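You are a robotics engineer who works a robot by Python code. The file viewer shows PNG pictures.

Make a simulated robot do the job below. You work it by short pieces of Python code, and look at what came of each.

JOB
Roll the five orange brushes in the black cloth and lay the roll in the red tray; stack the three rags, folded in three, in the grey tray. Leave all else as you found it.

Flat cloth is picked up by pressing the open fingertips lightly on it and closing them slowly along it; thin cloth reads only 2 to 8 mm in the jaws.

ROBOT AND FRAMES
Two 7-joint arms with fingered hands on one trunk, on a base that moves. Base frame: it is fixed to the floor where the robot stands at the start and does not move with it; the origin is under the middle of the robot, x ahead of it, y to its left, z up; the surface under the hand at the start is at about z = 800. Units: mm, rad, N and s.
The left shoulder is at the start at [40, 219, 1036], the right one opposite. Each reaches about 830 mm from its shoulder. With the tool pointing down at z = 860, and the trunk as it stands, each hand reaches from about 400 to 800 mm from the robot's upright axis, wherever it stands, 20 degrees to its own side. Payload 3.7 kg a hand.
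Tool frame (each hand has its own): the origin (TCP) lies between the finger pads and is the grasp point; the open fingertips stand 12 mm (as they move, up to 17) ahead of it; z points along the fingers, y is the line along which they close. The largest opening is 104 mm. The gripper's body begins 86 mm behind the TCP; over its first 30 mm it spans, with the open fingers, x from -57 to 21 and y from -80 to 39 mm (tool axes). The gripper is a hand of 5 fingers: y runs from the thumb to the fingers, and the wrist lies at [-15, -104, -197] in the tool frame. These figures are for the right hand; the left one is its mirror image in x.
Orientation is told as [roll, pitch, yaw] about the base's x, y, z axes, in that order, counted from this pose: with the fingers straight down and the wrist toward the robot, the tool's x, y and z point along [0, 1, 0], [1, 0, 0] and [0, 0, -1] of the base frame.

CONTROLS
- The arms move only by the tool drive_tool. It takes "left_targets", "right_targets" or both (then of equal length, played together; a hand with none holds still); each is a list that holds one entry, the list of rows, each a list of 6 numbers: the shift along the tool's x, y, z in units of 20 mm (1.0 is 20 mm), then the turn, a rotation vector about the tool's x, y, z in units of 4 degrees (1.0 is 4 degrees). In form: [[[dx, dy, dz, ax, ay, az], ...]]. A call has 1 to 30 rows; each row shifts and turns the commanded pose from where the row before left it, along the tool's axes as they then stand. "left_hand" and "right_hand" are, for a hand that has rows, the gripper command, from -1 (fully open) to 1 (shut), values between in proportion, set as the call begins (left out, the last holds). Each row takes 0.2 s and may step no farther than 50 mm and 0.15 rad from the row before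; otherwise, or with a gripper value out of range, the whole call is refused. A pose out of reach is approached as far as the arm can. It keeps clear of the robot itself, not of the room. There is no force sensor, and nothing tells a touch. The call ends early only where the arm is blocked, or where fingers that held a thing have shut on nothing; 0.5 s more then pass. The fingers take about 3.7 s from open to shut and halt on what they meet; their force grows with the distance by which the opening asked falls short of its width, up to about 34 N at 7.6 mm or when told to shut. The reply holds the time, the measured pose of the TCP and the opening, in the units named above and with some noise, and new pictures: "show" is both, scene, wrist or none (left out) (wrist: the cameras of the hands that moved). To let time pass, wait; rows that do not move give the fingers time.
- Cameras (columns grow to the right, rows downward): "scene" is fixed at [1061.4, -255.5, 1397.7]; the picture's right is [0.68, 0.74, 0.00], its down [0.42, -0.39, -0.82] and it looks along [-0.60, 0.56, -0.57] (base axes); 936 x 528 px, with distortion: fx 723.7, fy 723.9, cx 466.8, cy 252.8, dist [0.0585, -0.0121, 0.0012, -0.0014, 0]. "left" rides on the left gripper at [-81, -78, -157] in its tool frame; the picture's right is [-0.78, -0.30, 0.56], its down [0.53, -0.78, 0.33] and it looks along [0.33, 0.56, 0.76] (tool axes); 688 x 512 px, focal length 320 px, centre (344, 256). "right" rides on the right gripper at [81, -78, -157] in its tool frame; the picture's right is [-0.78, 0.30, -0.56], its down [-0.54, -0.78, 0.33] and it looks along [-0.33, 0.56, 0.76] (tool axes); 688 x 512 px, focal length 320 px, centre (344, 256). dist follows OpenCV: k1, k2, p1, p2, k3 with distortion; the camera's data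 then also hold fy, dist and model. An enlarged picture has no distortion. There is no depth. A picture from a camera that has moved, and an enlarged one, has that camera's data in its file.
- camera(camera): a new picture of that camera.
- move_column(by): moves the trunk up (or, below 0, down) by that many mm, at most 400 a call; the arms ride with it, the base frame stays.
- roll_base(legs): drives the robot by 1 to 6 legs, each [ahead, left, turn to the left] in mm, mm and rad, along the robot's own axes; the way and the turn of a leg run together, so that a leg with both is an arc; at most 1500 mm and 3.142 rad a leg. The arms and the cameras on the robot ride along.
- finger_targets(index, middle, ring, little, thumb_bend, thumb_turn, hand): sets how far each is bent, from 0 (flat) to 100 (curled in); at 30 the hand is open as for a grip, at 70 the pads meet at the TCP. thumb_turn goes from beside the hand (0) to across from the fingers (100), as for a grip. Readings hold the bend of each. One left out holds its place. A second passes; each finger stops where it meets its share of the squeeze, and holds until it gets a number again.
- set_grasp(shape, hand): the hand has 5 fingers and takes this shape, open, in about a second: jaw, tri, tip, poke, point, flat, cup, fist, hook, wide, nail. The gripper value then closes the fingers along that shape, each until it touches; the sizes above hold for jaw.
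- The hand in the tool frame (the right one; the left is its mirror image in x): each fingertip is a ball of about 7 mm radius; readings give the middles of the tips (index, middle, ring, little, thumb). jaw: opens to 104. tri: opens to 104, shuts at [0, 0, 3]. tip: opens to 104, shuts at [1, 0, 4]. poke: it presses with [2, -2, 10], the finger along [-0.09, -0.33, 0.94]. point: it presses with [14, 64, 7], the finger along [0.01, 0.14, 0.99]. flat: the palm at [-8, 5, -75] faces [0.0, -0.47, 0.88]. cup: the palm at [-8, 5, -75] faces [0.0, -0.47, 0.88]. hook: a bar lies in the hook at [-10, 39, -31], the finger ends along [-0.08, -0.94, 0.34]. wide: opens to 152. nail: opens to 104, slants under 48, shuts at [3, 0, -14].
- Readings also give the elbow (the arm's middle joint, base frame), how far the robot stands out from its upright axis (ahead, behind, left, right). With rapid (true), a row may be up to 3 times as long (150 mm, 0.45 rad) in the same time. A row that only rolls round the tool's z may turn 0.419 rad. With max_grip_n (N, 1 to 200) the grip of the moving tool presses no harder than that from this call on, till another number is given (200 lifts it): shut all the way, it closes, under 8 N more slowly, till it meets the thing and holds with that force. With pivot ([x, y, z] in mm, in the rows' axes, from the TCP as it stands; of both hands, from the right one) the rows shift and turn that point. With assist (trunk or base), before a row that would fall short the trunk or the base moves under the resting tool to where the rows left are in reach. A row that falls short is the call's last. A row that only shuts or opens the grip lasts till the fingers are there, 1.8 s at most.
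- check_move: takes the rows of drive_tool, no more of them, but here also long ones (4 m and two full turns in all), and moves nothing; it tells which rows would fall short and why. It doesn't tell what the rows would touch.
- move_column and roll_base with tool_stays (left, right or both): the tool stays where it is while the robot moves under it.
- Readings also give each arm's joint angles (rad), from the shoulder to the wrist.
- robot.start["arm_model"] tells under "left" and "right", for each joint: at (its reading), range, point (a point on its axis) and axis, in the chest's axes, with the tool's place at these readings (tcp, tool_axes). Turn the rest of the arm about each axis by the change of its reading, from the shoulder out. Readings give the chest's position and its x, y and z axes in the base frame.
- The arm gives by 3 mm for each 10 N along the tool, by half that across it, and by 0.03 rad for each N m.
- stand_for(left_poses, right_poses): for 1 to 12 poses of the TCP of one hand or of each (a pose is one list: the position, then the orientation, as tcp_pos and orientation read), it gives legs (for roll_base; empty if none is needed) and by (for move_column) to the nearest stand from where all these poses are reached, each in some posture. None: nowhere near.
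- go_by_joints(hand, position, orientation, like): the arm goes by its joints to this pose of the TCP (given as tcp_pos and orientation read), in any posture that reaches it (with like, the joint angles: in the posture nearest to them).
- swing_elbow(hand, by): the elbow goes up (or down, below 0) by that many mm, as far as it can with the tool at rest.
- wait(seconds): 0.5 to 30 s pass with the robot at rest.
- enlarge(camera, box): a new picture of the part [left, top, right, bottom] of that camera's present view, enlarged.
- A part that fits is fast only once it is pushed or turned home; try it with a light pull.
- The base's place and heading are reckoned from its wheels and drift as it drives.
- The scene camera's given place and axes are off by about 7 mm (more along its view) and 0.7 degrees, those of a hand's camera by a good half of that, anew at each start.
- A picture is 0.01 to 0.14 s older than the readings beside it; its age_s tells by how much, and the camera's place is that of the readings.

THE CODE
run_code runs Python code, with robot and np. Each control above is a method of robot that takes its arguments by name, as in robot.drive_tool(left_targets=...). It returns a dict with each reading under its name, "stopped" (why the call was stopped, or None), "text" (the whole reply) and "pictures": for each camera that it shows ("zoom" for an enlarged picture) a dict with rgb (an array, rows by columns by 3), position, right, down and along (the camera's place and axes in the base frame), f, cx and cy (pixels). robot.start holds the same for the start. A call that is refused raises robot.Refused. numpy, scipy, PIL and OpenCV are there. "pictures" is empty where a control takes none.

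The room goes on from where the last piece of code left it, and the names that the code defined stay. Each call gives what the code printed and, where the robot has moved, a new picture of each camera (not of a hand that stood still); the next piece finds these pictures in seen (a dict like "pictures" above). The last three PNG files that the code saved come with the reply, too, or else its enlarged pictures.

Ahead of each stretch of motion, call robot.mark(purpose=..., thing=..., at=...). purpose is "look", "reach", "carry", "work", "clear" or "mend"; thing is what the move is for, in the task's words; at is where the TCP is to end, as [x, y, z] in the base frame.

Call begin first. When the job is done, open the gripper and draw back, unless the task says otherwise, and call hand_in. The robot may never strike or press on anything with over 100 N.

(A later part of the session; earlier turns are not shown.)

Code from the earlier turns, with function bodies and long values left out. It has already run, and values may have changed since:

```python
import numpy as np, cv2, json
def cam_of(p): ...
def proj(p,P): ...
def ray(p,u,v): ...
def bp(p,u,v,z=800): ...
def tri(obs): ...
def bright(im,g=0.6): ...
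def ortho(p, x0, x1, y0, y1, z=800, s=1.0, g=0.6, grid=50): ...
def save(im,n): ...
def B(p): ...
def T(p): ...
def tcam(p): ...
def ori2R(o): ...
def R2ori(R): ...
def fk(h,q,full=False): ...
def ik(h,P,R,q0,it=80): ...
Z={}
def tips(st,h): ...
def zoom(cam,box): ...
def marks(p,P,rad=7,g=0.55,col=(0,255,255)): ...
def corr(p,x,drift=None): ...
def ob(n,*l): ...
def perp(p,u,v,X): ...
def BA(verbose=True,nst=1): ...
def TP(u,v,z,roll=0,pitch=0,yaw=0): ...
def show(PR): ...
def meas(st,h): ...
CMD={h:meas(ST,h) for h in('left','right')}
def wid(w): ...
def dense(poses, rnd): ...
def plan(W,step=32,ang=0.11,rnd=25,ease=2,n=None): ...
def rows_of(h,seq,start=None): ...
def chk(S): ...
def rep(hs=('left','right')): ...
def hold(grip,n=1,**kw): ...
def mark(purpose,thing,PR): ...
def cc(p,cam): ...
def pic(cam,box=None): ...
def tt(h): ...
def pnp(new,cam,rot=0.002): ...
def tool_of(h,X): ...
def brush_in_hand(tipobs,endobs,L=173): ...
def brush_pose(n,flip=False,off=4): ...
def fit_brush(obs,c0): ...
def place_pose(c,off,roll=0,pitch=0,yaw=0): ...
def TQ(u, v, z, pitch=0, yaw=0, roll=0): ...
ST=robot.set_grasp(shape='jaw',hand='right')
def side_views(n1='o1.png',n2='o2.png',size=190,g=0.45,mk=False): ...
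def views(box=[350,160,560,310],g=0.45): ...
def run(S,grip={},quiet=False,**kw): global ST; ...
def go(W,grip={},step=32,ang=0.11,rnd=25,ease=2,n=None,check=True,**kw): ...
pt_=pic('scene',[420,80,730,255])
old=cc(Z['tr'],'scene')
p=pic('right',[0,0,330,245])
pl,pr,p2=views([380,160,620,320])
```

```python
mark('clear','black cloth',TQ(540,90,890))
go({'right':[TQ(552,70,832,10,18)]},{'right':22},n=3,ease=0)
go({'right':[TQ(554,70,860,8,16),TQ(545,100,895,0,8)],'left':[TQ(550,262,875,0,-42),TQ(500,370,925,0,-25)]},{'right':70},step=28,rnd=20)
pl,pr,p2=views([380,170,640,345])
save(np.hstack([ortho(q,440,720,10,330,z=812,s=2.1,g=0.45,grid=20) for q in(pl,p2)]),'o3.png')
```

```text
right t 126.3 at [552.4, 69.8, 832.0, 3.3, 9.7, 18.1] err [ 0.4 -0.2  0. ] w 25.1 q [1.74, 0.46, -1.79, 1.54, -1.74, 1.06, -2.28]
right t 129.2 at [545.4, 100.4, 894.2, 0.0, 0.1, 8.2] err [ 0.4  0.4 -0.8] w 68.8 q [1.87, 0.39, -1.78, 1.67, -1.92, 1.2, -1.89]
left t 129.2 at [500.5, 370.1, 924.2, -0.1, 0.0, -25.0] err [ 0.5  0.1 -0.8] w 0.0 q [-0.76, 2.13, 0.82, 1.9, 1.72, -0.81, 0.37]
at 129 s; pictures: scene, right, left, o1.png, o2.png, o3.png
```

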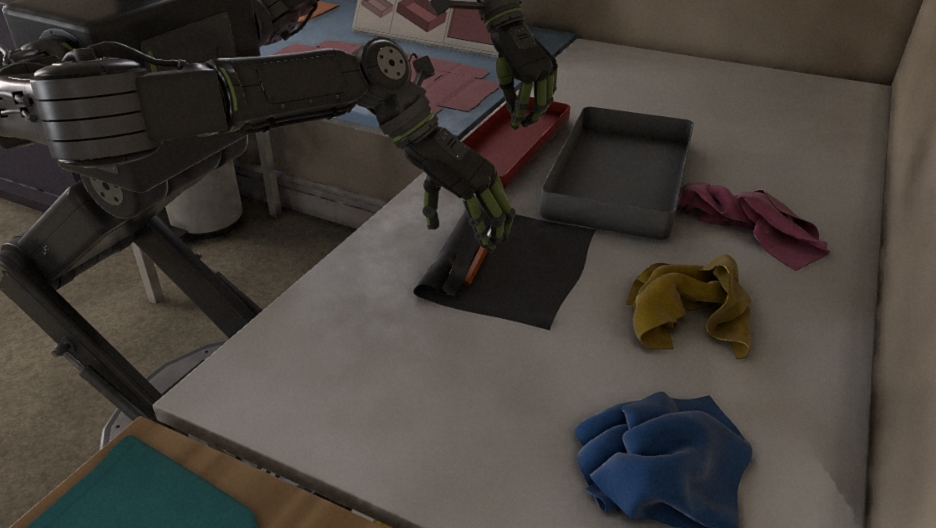

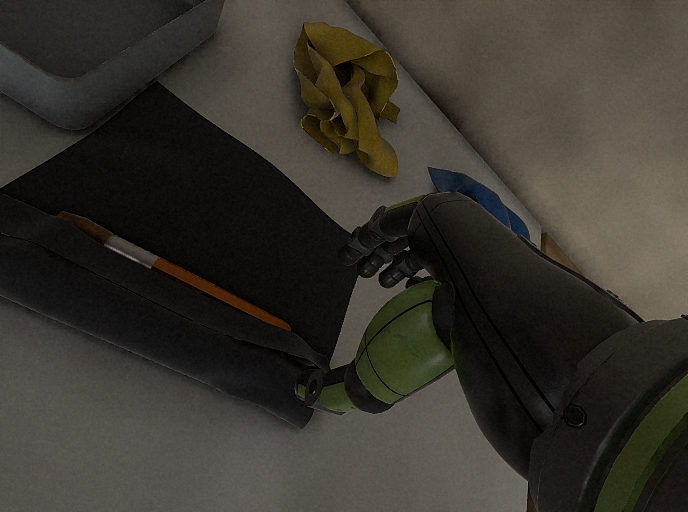

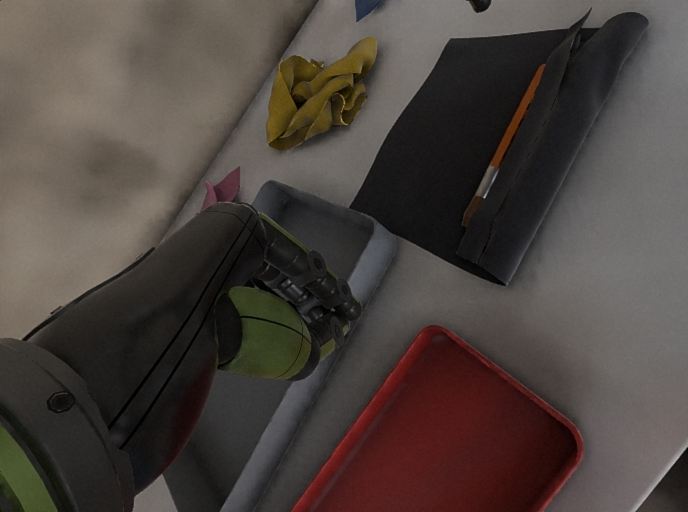

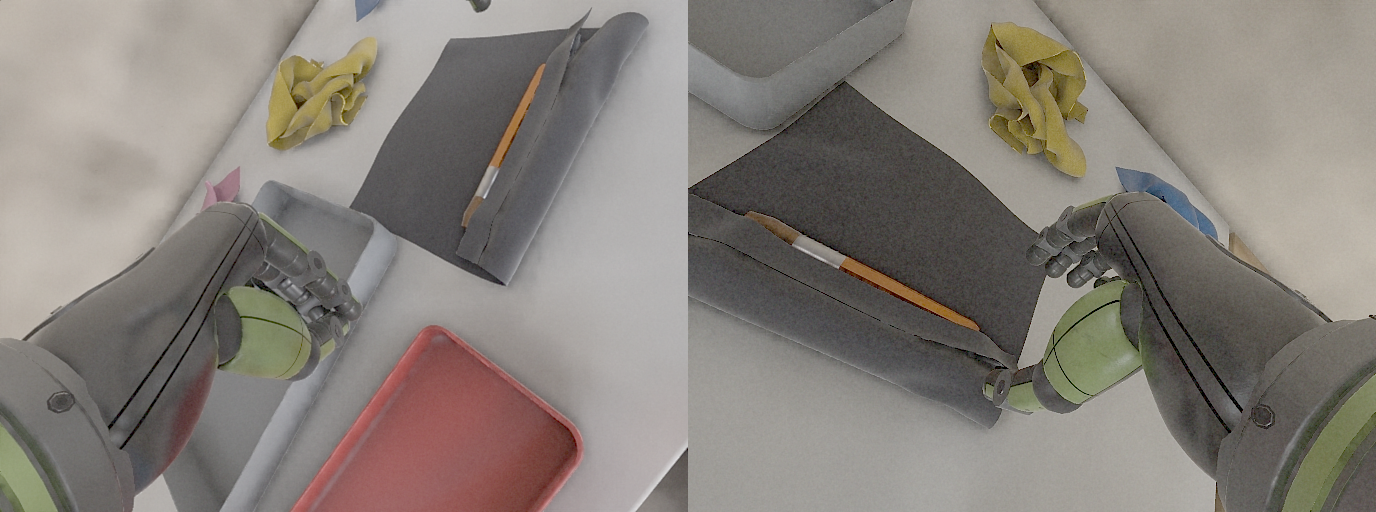

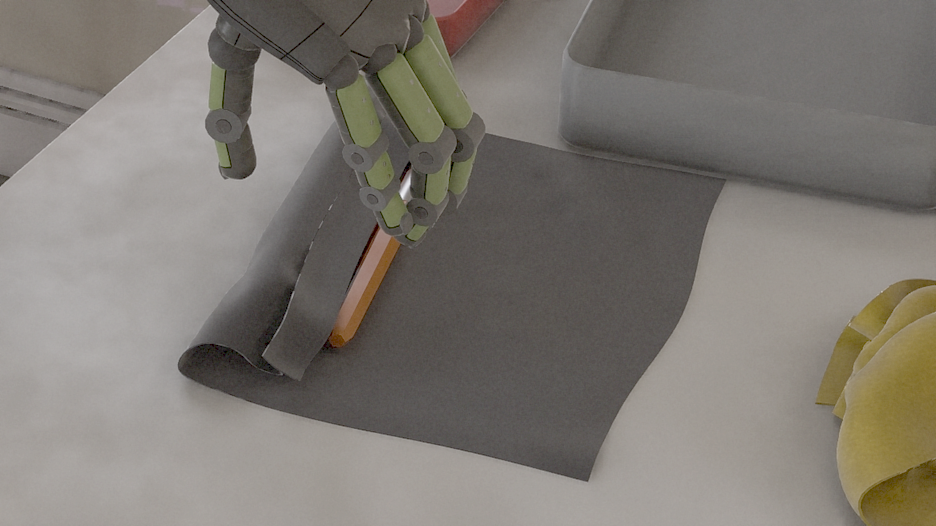

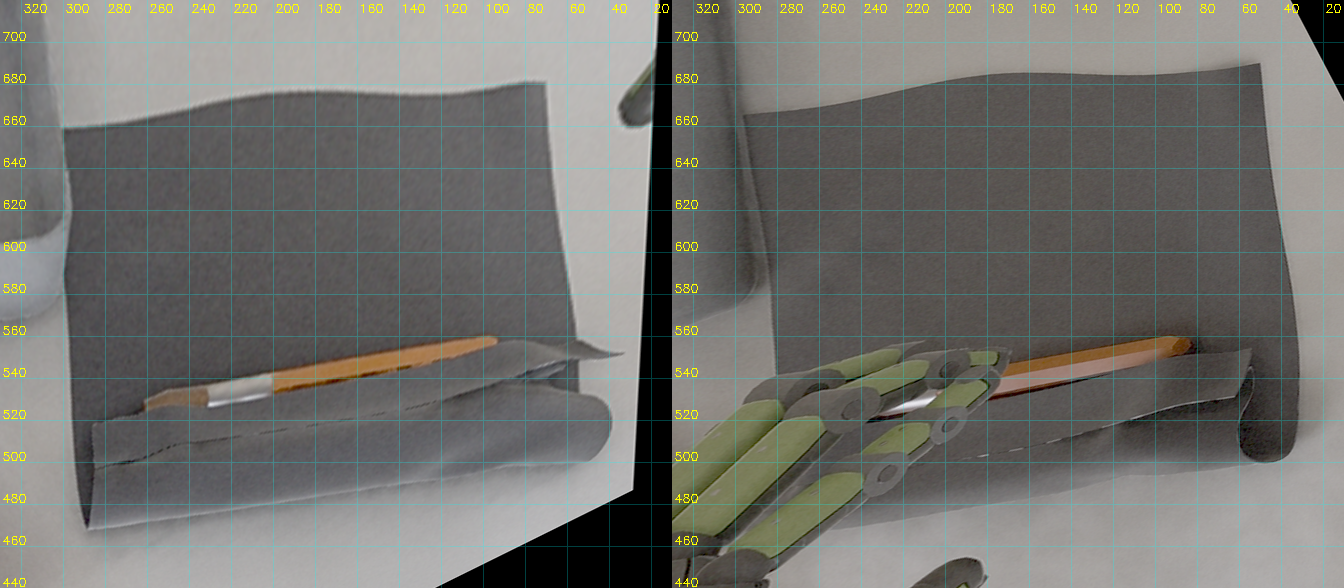

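```python
a=pic('scene',[405,235,505,310]);save(bright(a['rgb'],0.42),'o1.png')
b=pic('left',[510,0,670,120]);c_=pic('left',[430,190,560,300]);save(np.hstack([bright(b['rgb'],0.42),bright(c_['rgb'],0.42)]),'o2.png')
d=pic('right',[190,290,360,440]);save(bright(d['rgb'],0.4),'o3.png')
```

```text
at 129 s; pictures: o1.png, o2.png, o3.png
```

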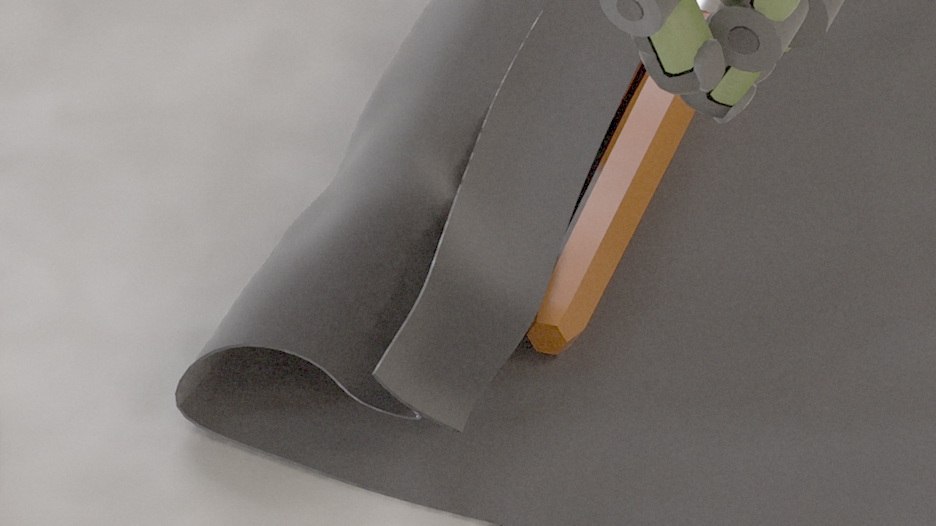

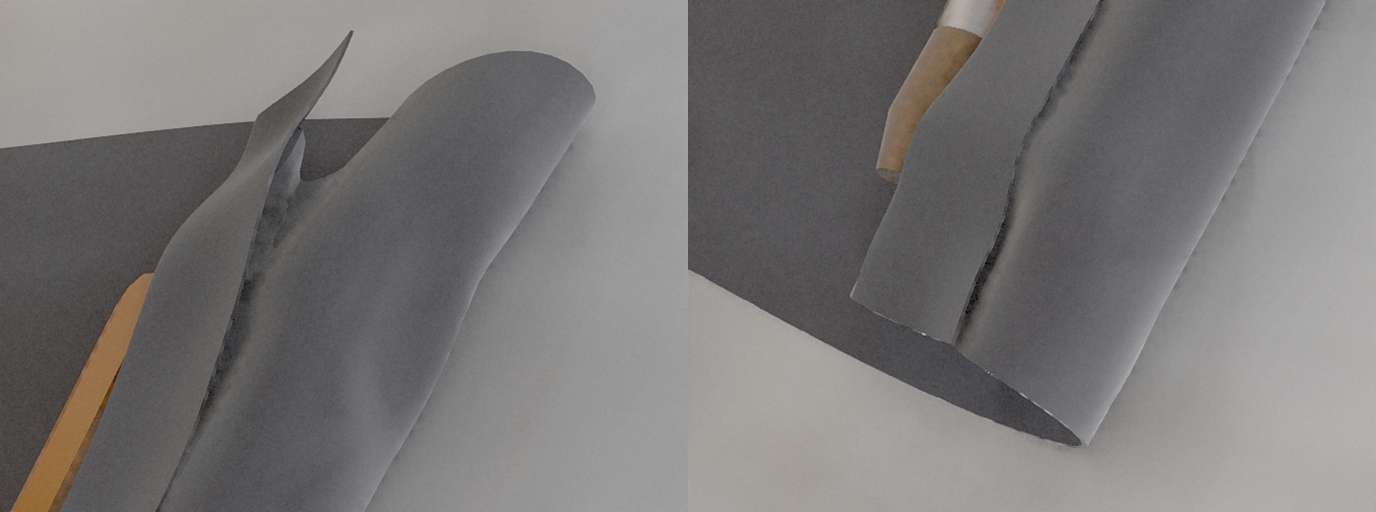

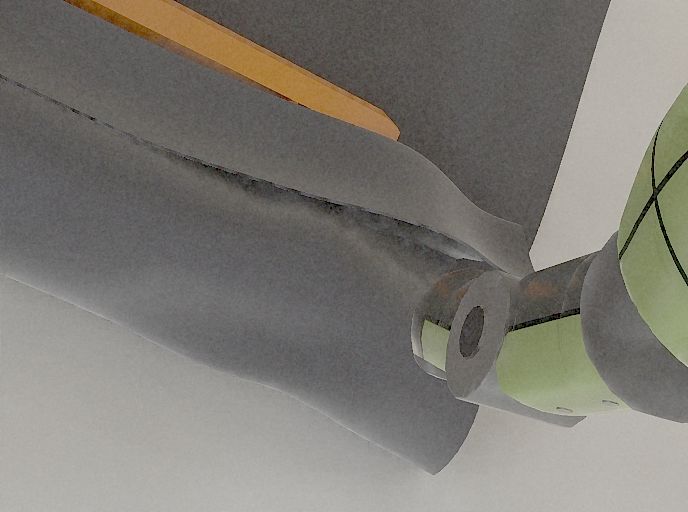

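```python
print('free corner',tri([(a,374,373),(b,352,31)]))
print('crease corner',tri([(a,462,431),(b,257,118)]),tri([(a,462,431),(d,522,227)]))
print('brush end',tri([(a,549,337),(b,148,276)]),bp(a,549,337,808.4))
def curve_match(pA,ptsA,pB,ptsB):
    ptsB=np.array(ptsB,float);D=np.vstack([np.linspace(ptsB[i],ptsB[i+1],25) for i in range(len(ptsB)-1)]);out=[]
    for u,v in ptsA:
        best=min((tri([(pA,u,v),(pB,*q)]) for q in D),key=lambda t:(t[1][0]+t[1][1]));out.append(best[0]);print(best[0].round(1),best[1])
    return np.array(out)
print('free edge');E=curve_match(a,[(415,305),(437,250),(460,185),(490,110),(540,15)],b,[(352,31),(320,95),(290,140),(265,200),(243,280),(222,360),(190,440),(157,512)])
print('crease');E2=curve_match(a,[(495,378),(528,330),(570,225)],b,[(257,118),(228,180),(185,222),(155,270),(125,360),(95,435),(62,512)])
print('loop');E3=curve_match(a,[(178,400),(200,357),(250,346),(310,362),(350,395)],b,[(560,155),(595,98),(570,65),(520,51),(460,62),(410,95),(370,145),(340,172),(305,182)])
```

```text
free corner (array([541.85039154,  47.67564578, 825.75543742]), [1.5, 1.5])
crease corner (array([556.18121966,  54.83409771, 812.56353229]), [1.3, 1.3]) (array([553.61229476,  56.07664471, 810.63993858]), [0.4, 0.4])
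brush end (array([556.14445921,  91.97486506, 809.88481226]), [2.1, 2.1]) [553.54444001  92.45737216 808.4       ]
free edge
[539.   65.7 828.6] [0.0, 0.0]
[536.6  78.8 832. ] [0.0, 0.0]
[531.4  97.8 833.4] [0.0, 0.0]
[521.5 128.8 828.9] [0.0, 0.0]
[514.8 160.6 830.7] [1.2, 1.2]
crease
[553.8  69.7 814. ] [0.0, 0.0]
[553.9  83.  816.5] [0.0, 0.0]
[547.4 113.2 819.6] [0.0, 0.0]
loop
[501.2  44.  807.2] [1.4, 1.4]
[500.2  51.5 812.2] [0.0, 0.0]
[512.8  49.  820.9] [0.0, 0.0]
[524.4  51.4 819.6] [0.0, 0.0]
[531.5  53.8 812.7] [0.0, 0.0]
at 129 s; pictures: none, as the robot has not moved
```

```python
def at_tip(h,i,X,pitch=0,yaw=0,roll=0,tip=None):
    P,R=TP(*X,roll,pitch,yaw);return (P-R@np.array(tip if tip is not None else ST[h+'_fingertips'][i]),R)
print(ST['right_fingertips'])
W=[at_tip('right',4,X,-15,9) for X in([505,78,860],[511,78,829.5])]
mark('work','black cloth',at_tip('right',4,[575,88,828],-15,9))
go({'right':W+[at_tip('right',4,[548,84,829.5],-15,9)]},step=14,rnd=8,ease=1)
pl,pr,p2=views([380,170,640,345])
```

```text
[[6.0, 41.9, 4.0], [-10.9, 41.0, 3.1], [-27.8, 42.0, 0.1], [-42.6, 41.8, -12.4], [0.4, -42.9, 2.9]]
right t 132.0 at [588.6, 89.8, 842.6, 0.2, -15.0, 9.1] err [ 0.4 -0.2 -0.8] w 68.8 q [1.76, 0.43, -1.9, 1.73, -2.4, 1.03, -1.63]
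at 132 s; pictures: scene, right, o1.png, o2.png
```

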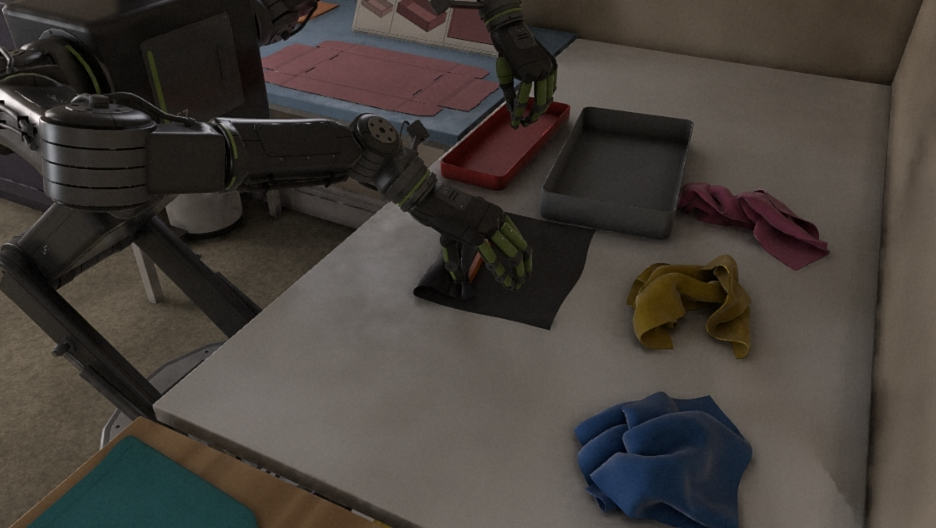

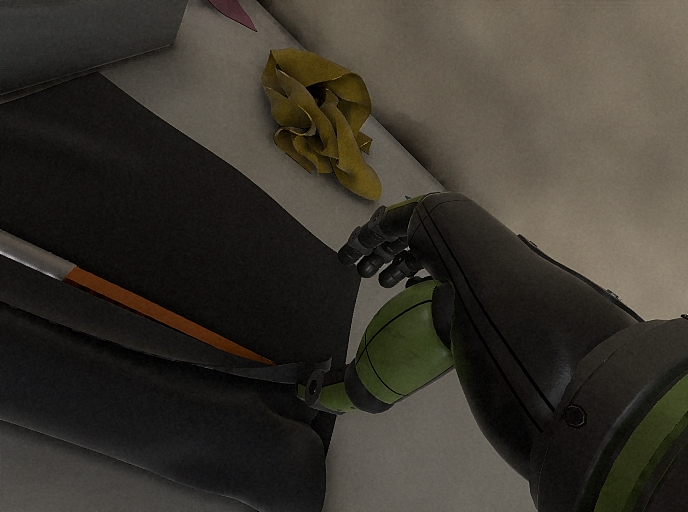

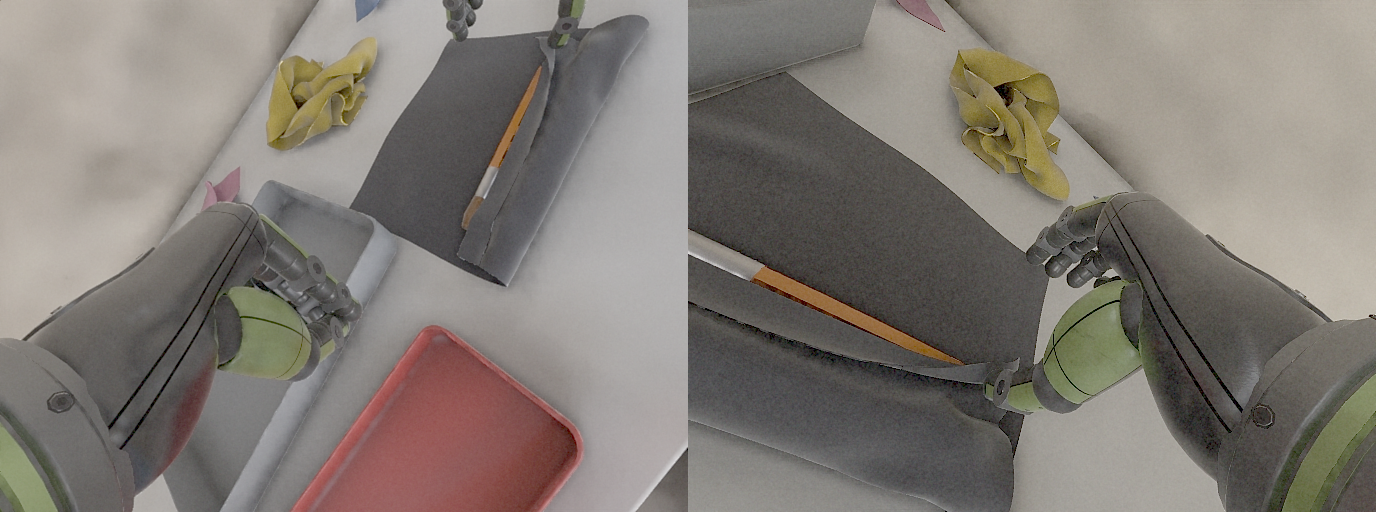

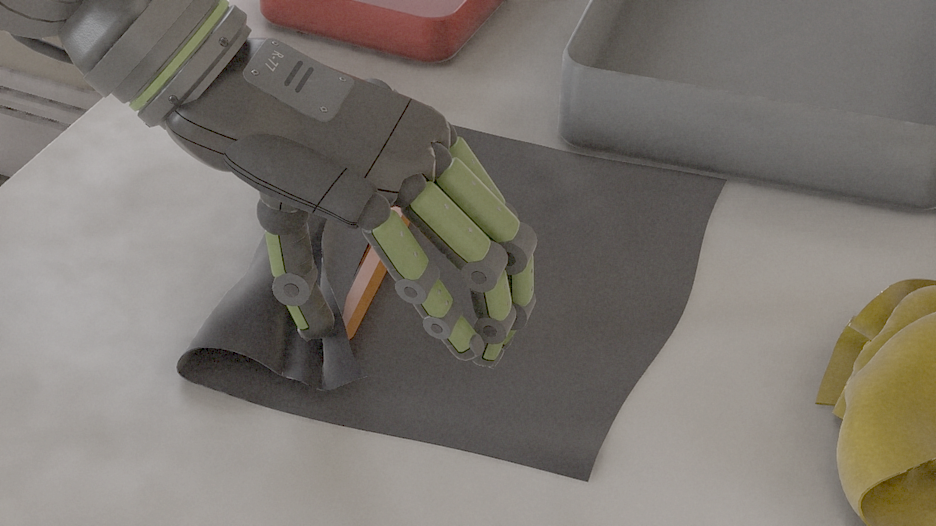

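```python
W=[at_tip('right',4,X,-15,9) for X in([555,105,828.5],[539,180,828.5],[530,238,827.5])]
mark('work','black cloth',W[-1])
go({'right':W,'left':[TQ(500,385,925,0,-28),TQ(502,420,925,0,-34),TQ(504,445,925,0,-40)]},step=16,rnd=10,ease=1)
pl,pr,p2=views([380,170,640,345])
```

```text
right t 134.7 at [570.9, 243.5, 840.3, 0.3, -14.8, 9.1] err [ 0.7 -0.4 -1.1] w 68.8 q [1.7, -0.01, -1.84, 1.44, -2.35, 1.16, -1.57]
left t 134.7 at [504.5, 445.1, 923.6, -0.3, 0.1, -40.2] err [ 0.5  0.1 -1.4] w 0.0 q [-0.85, 1.99, 0.91, 1.67, 2.05, -0.95, -0.35]
at 135 s; pictures: scene, right, left, o1.png, o2.png
```

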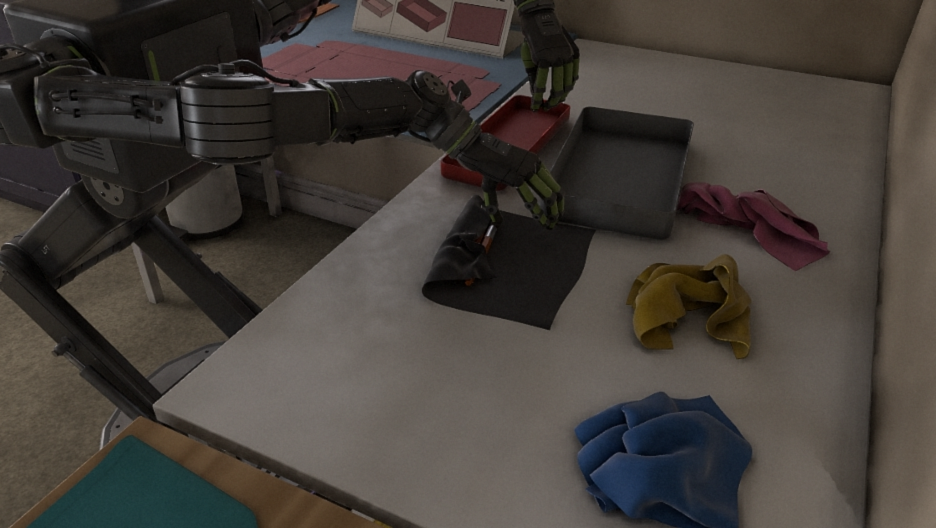

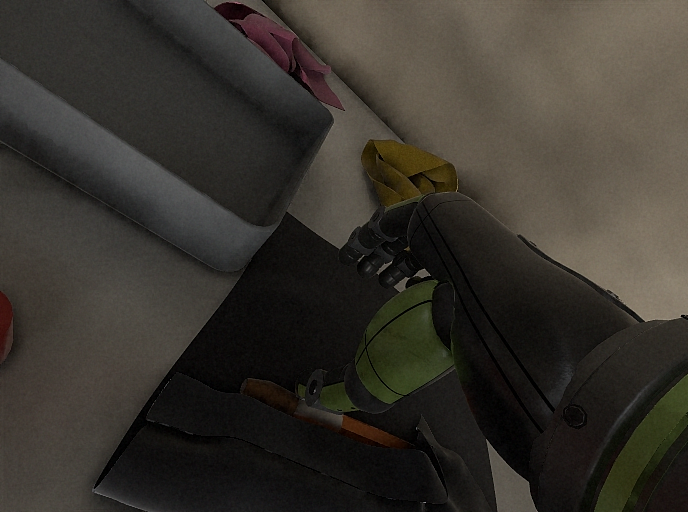

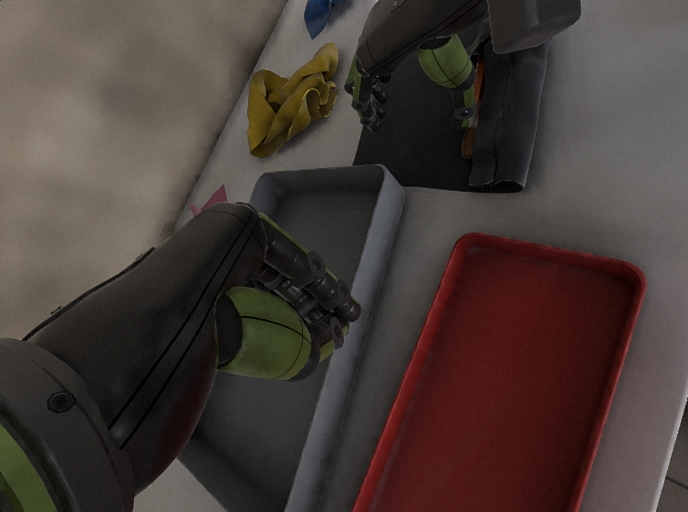

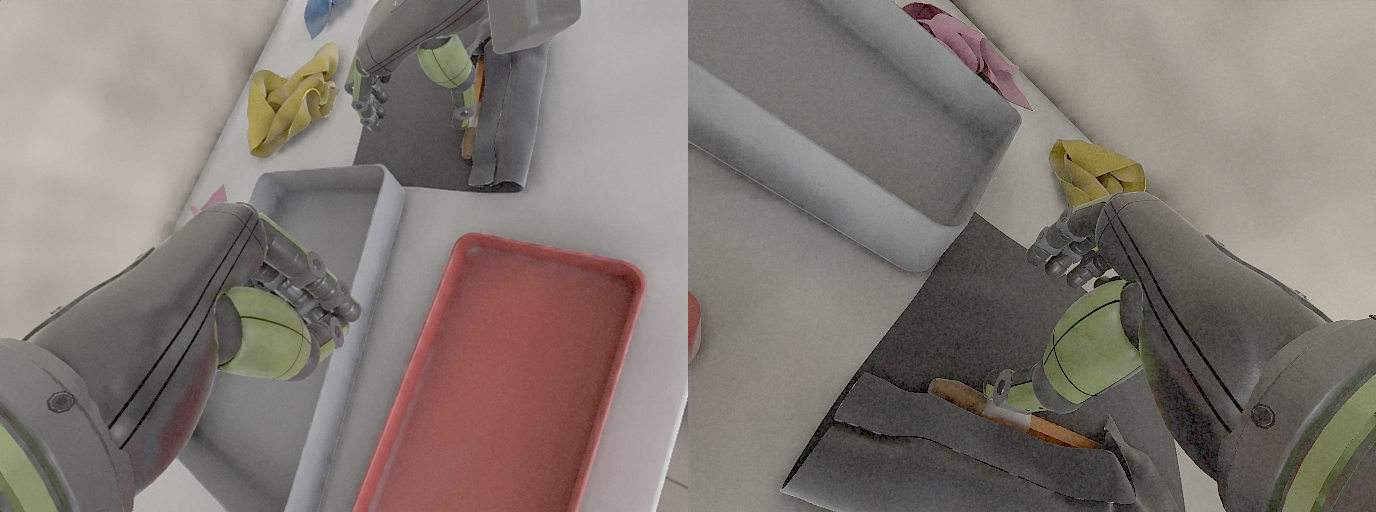

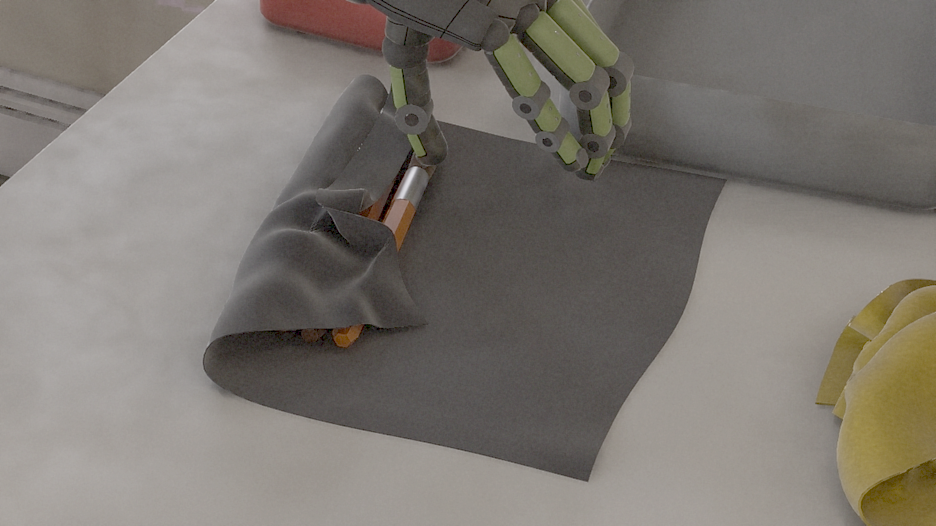

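```python
a=pic('scene',[410,190,560,310]);save(bright(a['rgb'],0.42),'o1.png')
b=pic('left',[430,20,600,200]);d=pic('right',[80,340,500,512]);save(np.hstack([bright(b['rgb'],0.42),bright(d['rgb'],0.38)]),'o2.png')
save(np.hstack([ortho(q,440,620,20,320,z=818,s=2.3,g=0.4,grid=20) for q in(a,pr)]),'o3.png')
```

```text
at 135 s; pictures: o1.png, o2.png, o3.png
```

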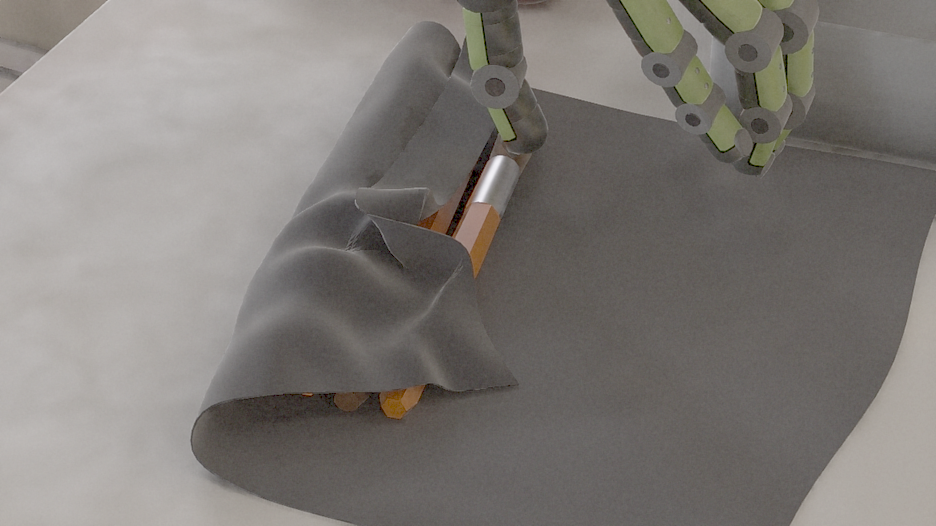

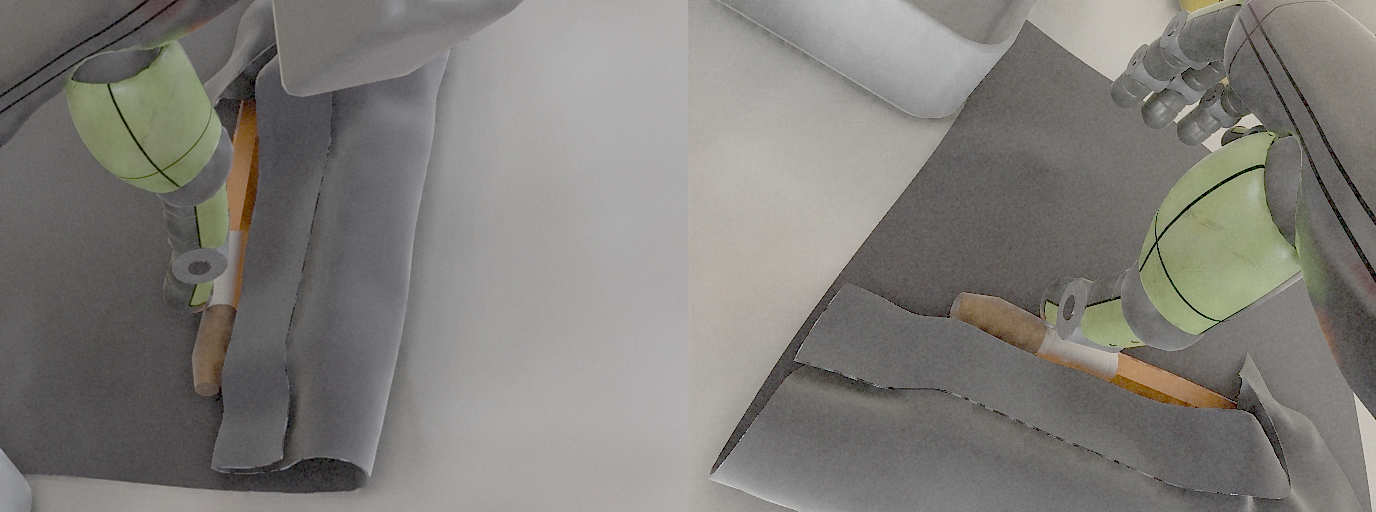

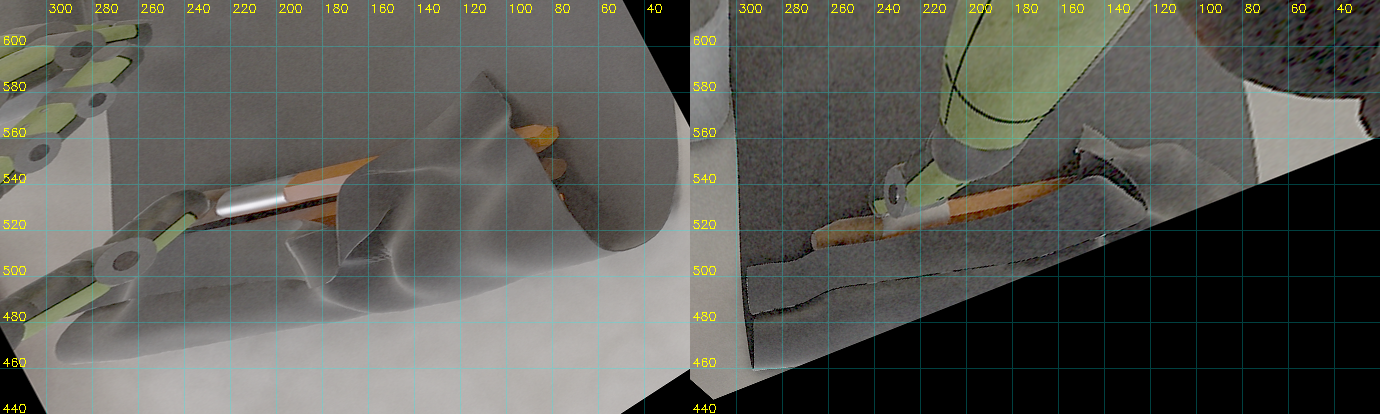

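```python
mark('mend','black cloth',TP(575,105,820,0,0,10))
go({'right':[TP(572,238,885,0,-12,9),TP(572,85,885,0,0,9)]},{'right':40},step=30,rnd=25)
a=pic('scene',[420,200,550,310])
b=pic('left',[440,10,600,150]);d=pic('right',[140,220,420,440]);save(np.hstack([bright(b['rgb'],0.42),bright(d['rgb'],0.38)]),'o2.png');save(bright(a['rgb'],0.42),'o1.png')
```

```text
right t 136.8 at [572.6, 84.7, 884.2, 0.0, -0.2, 9.2] err [ 0.6 -0.3 -0.8] w 39.7 q [1.81, 0.41, -1.75, 1.59, -1.94, 1.16, -2.0]
at 137 s; pictures: scene, right, o2.png, o1.png
```

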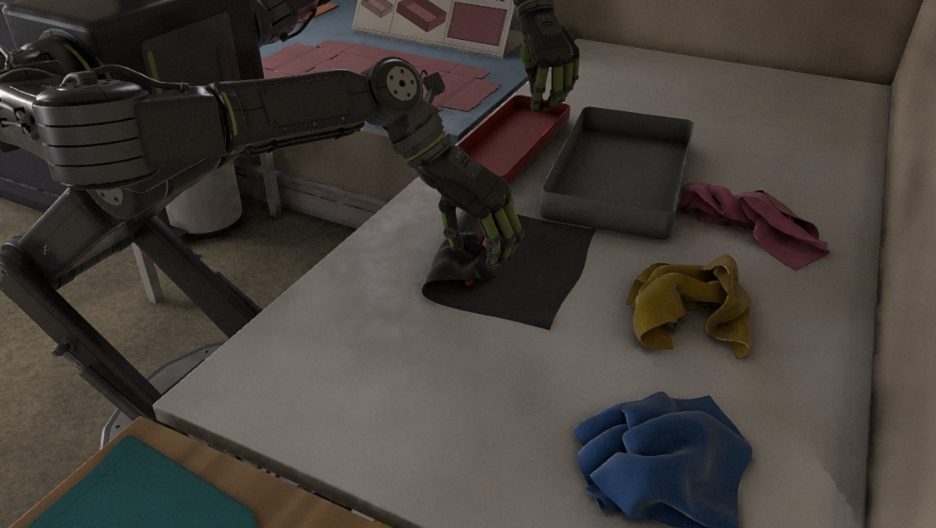

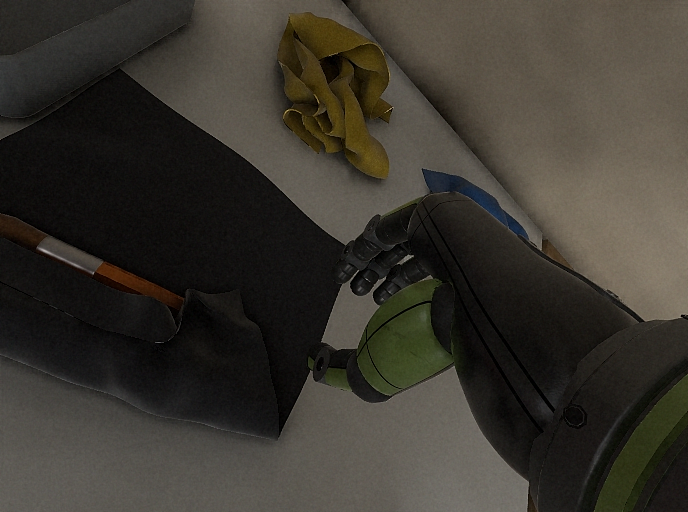

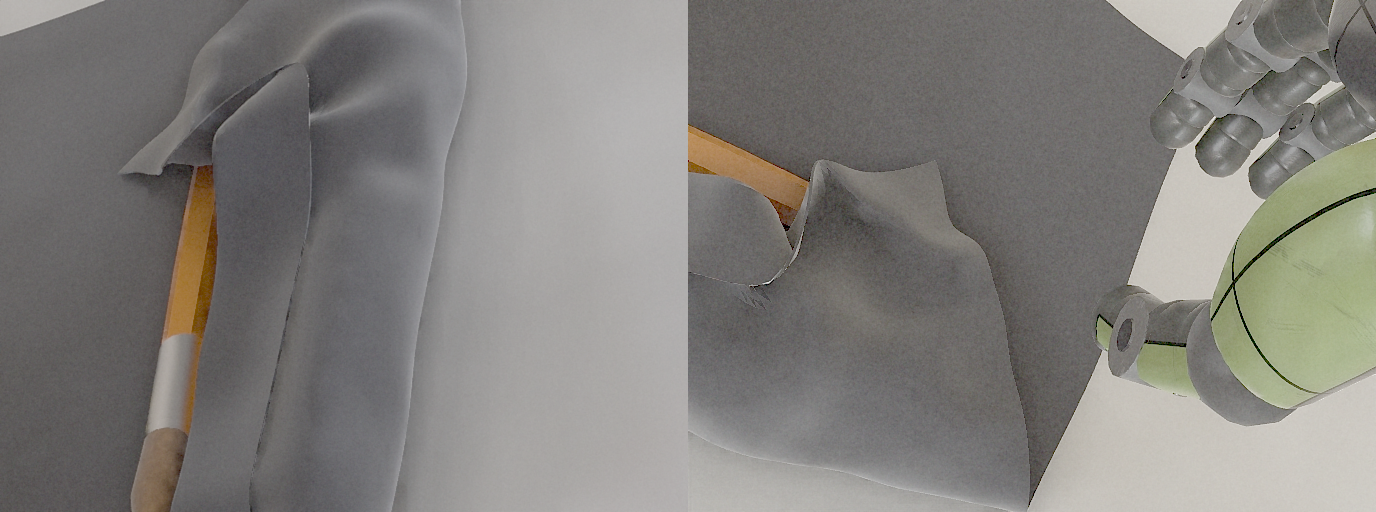

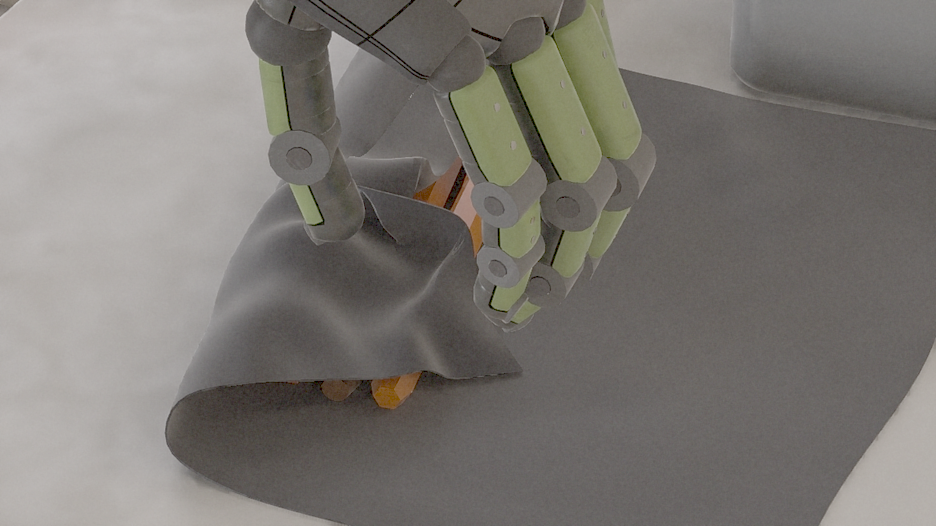

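```python
print('corner',tri([(a,522,372),(d,935-688,160),(b,119,174)]))
print('kink',tri([(a,455,213),(d,820-688,160)]))
print('side edge');E=curve_match(a,[(490,375),(450,378),(420,370),(370,378),(300,381),(230,385),(180,400)],d,[(247,160),(256,195),(262,225),(285,240),(302,265),(318,330),(335,400),(342,460),(340,505)])
```

```text
corner (array([580.81454861, 131.97680696, 802.14601409]), [1.7, 1.8, 2.6])
kink (array([546.50730654, 157.3437559 , 830.70038131]), [1.7, 1.7])
side edge
[572.7 124.6 801.7] [0.0, 0.0]
[564.8 114.5 804.4] [0.0, 0.0]
[560.5 103.7 812.9] [0.0, 0.0]
[551.1  91.5 814.8] [0.2, 0.2]
[536.7  76.4 818.7] [0.0, 0.0]
[522.   62.7 821.2] [0.1, 0.1]
[511.2  53.7 818.2] [0.0, 0.0]
at 137 s; pictures: none, as the robot has not moved
```

```python
go({'right':[TP(556,133,865,0,8,12),TP(555,135,825,0,10,12)]},{'right':28},step=16,rnd=12,ease=1)
d=pic('right',[240,220,450,420]);b=pic('left',[400,0,600,170]);save(np.hstack([bright(b['rgb'],0.42),bright(d['rgb'],0.38)]),'o1.png')
hold({'right':0},n=6,max_grip_n=20)
print(ST['right_fingertips'])
d=pic('right',[240,220,450,420]);b=pic('left',[400,0,600,170]);save(np.hstack([bright(b['rgb'],0.42),bright(d['rgb'],0.38)]),'o2.png')
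a=pic('scene',[420,200,550,310]);save(bright(a['rgb'],0.42),'o3.png')
```

```text
right t 138.6 at [555.5, 135.0, 824.8, 0.3, 10.1, 12.0] err [ 0.5 -0.  -0.2] w 27.6 q [1.7, 0.23, -1.76, 1.4, -1.82, 1.17, -2.1]
right t 141.5 at [555.4, 134.3, 827.0, 0.2, 10.1, 12.0] err [ 0.4 -0.7  2. ] w 0.0 q [1.71, 0.23, -1.76, 1.4, -1.82, 1.18, -2.1]
[[11.2, 0.9, 3.4], [-8.0, 3.3, 4.6], [-27.8, -0.3, 1.3], [-42.9, 2.2, -12.0], [0.2, -5.6, 3.4]]
at 143 s; pictures: scene, right, o1.png, o2.png, o3.png
```

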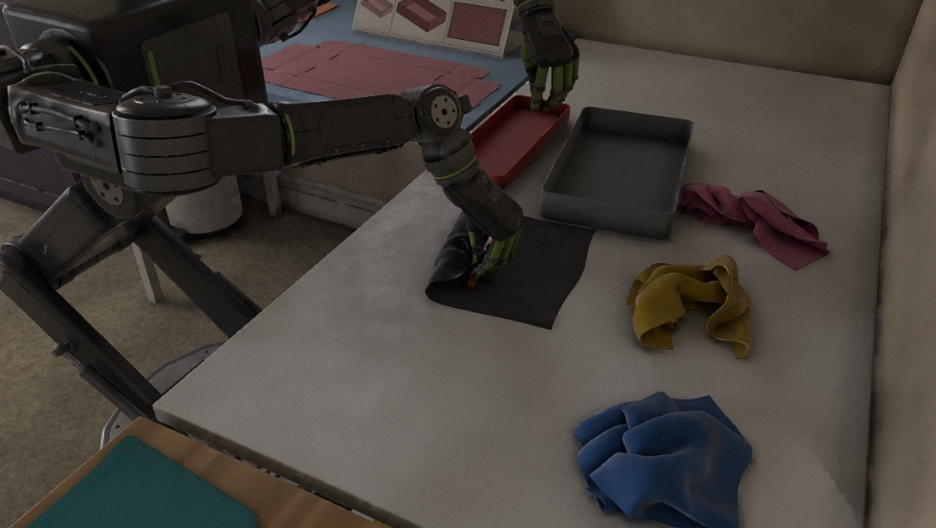

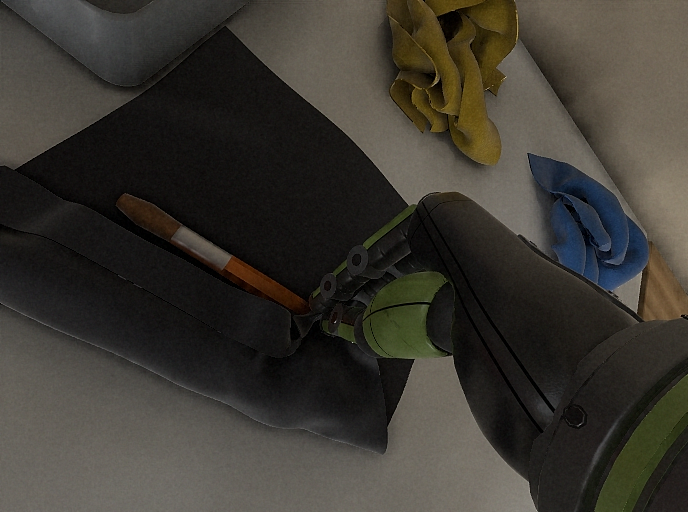

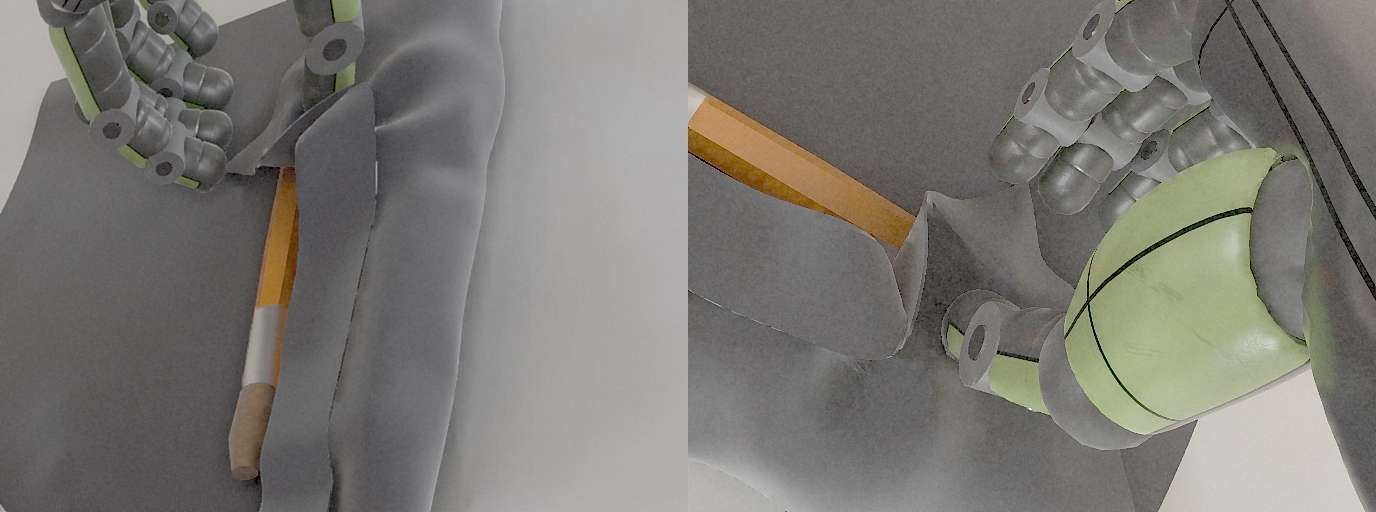

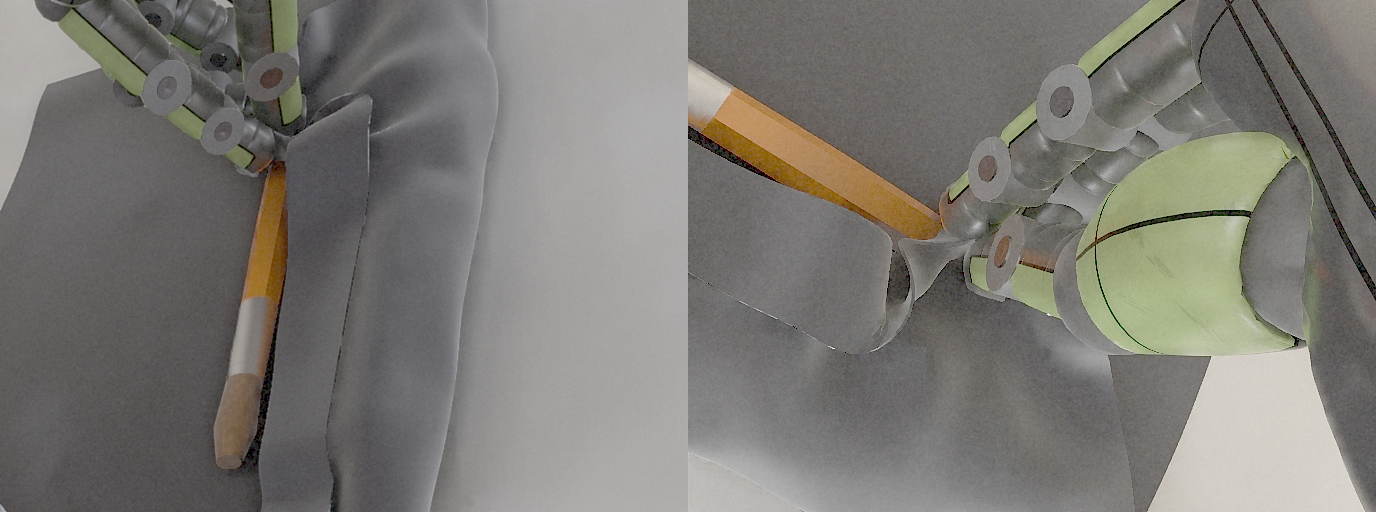

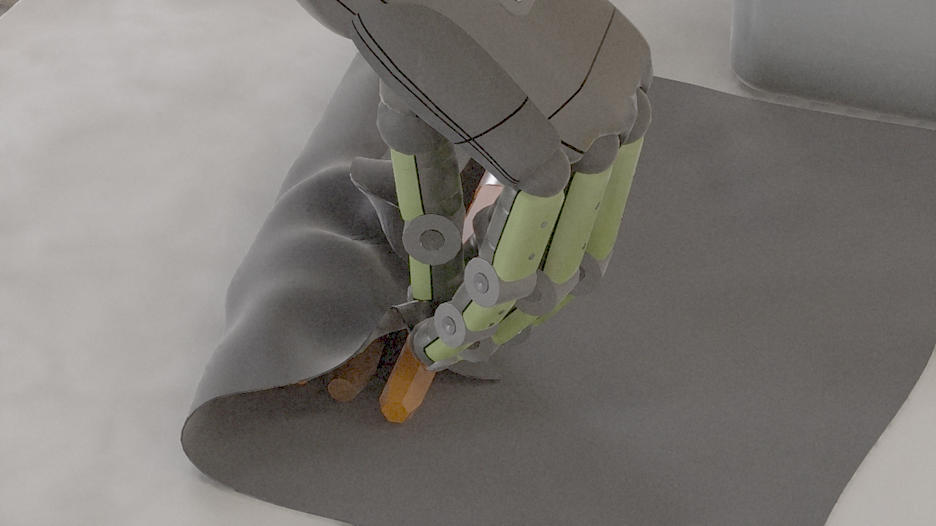

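```python
go({'right':[TP(556,130,842,0,10,12),TP(578,80,840,0,10,12)]},step=10,rnd=10,ease=1)
pl,pr,p2=views([400,170,620,335])
save(np.hstack([ortho(q,440,640,20,320,z=818,s=2.2,g=0.4,grid=20) for q in(pl,pr)]),'o3.png')
```

```text
right t 149.9 at [578.8, 79.5, 839.4, 0.3, 10.1, 12.0] err [ 0.8 -0.5 -0.6] w 0.0 q [1.72, 0.35, -1.74, 1.39, -1.78, 1.16, -2.24]
at 150 s; pictures: scene, right, o1.png, o2.png, o3.png
```

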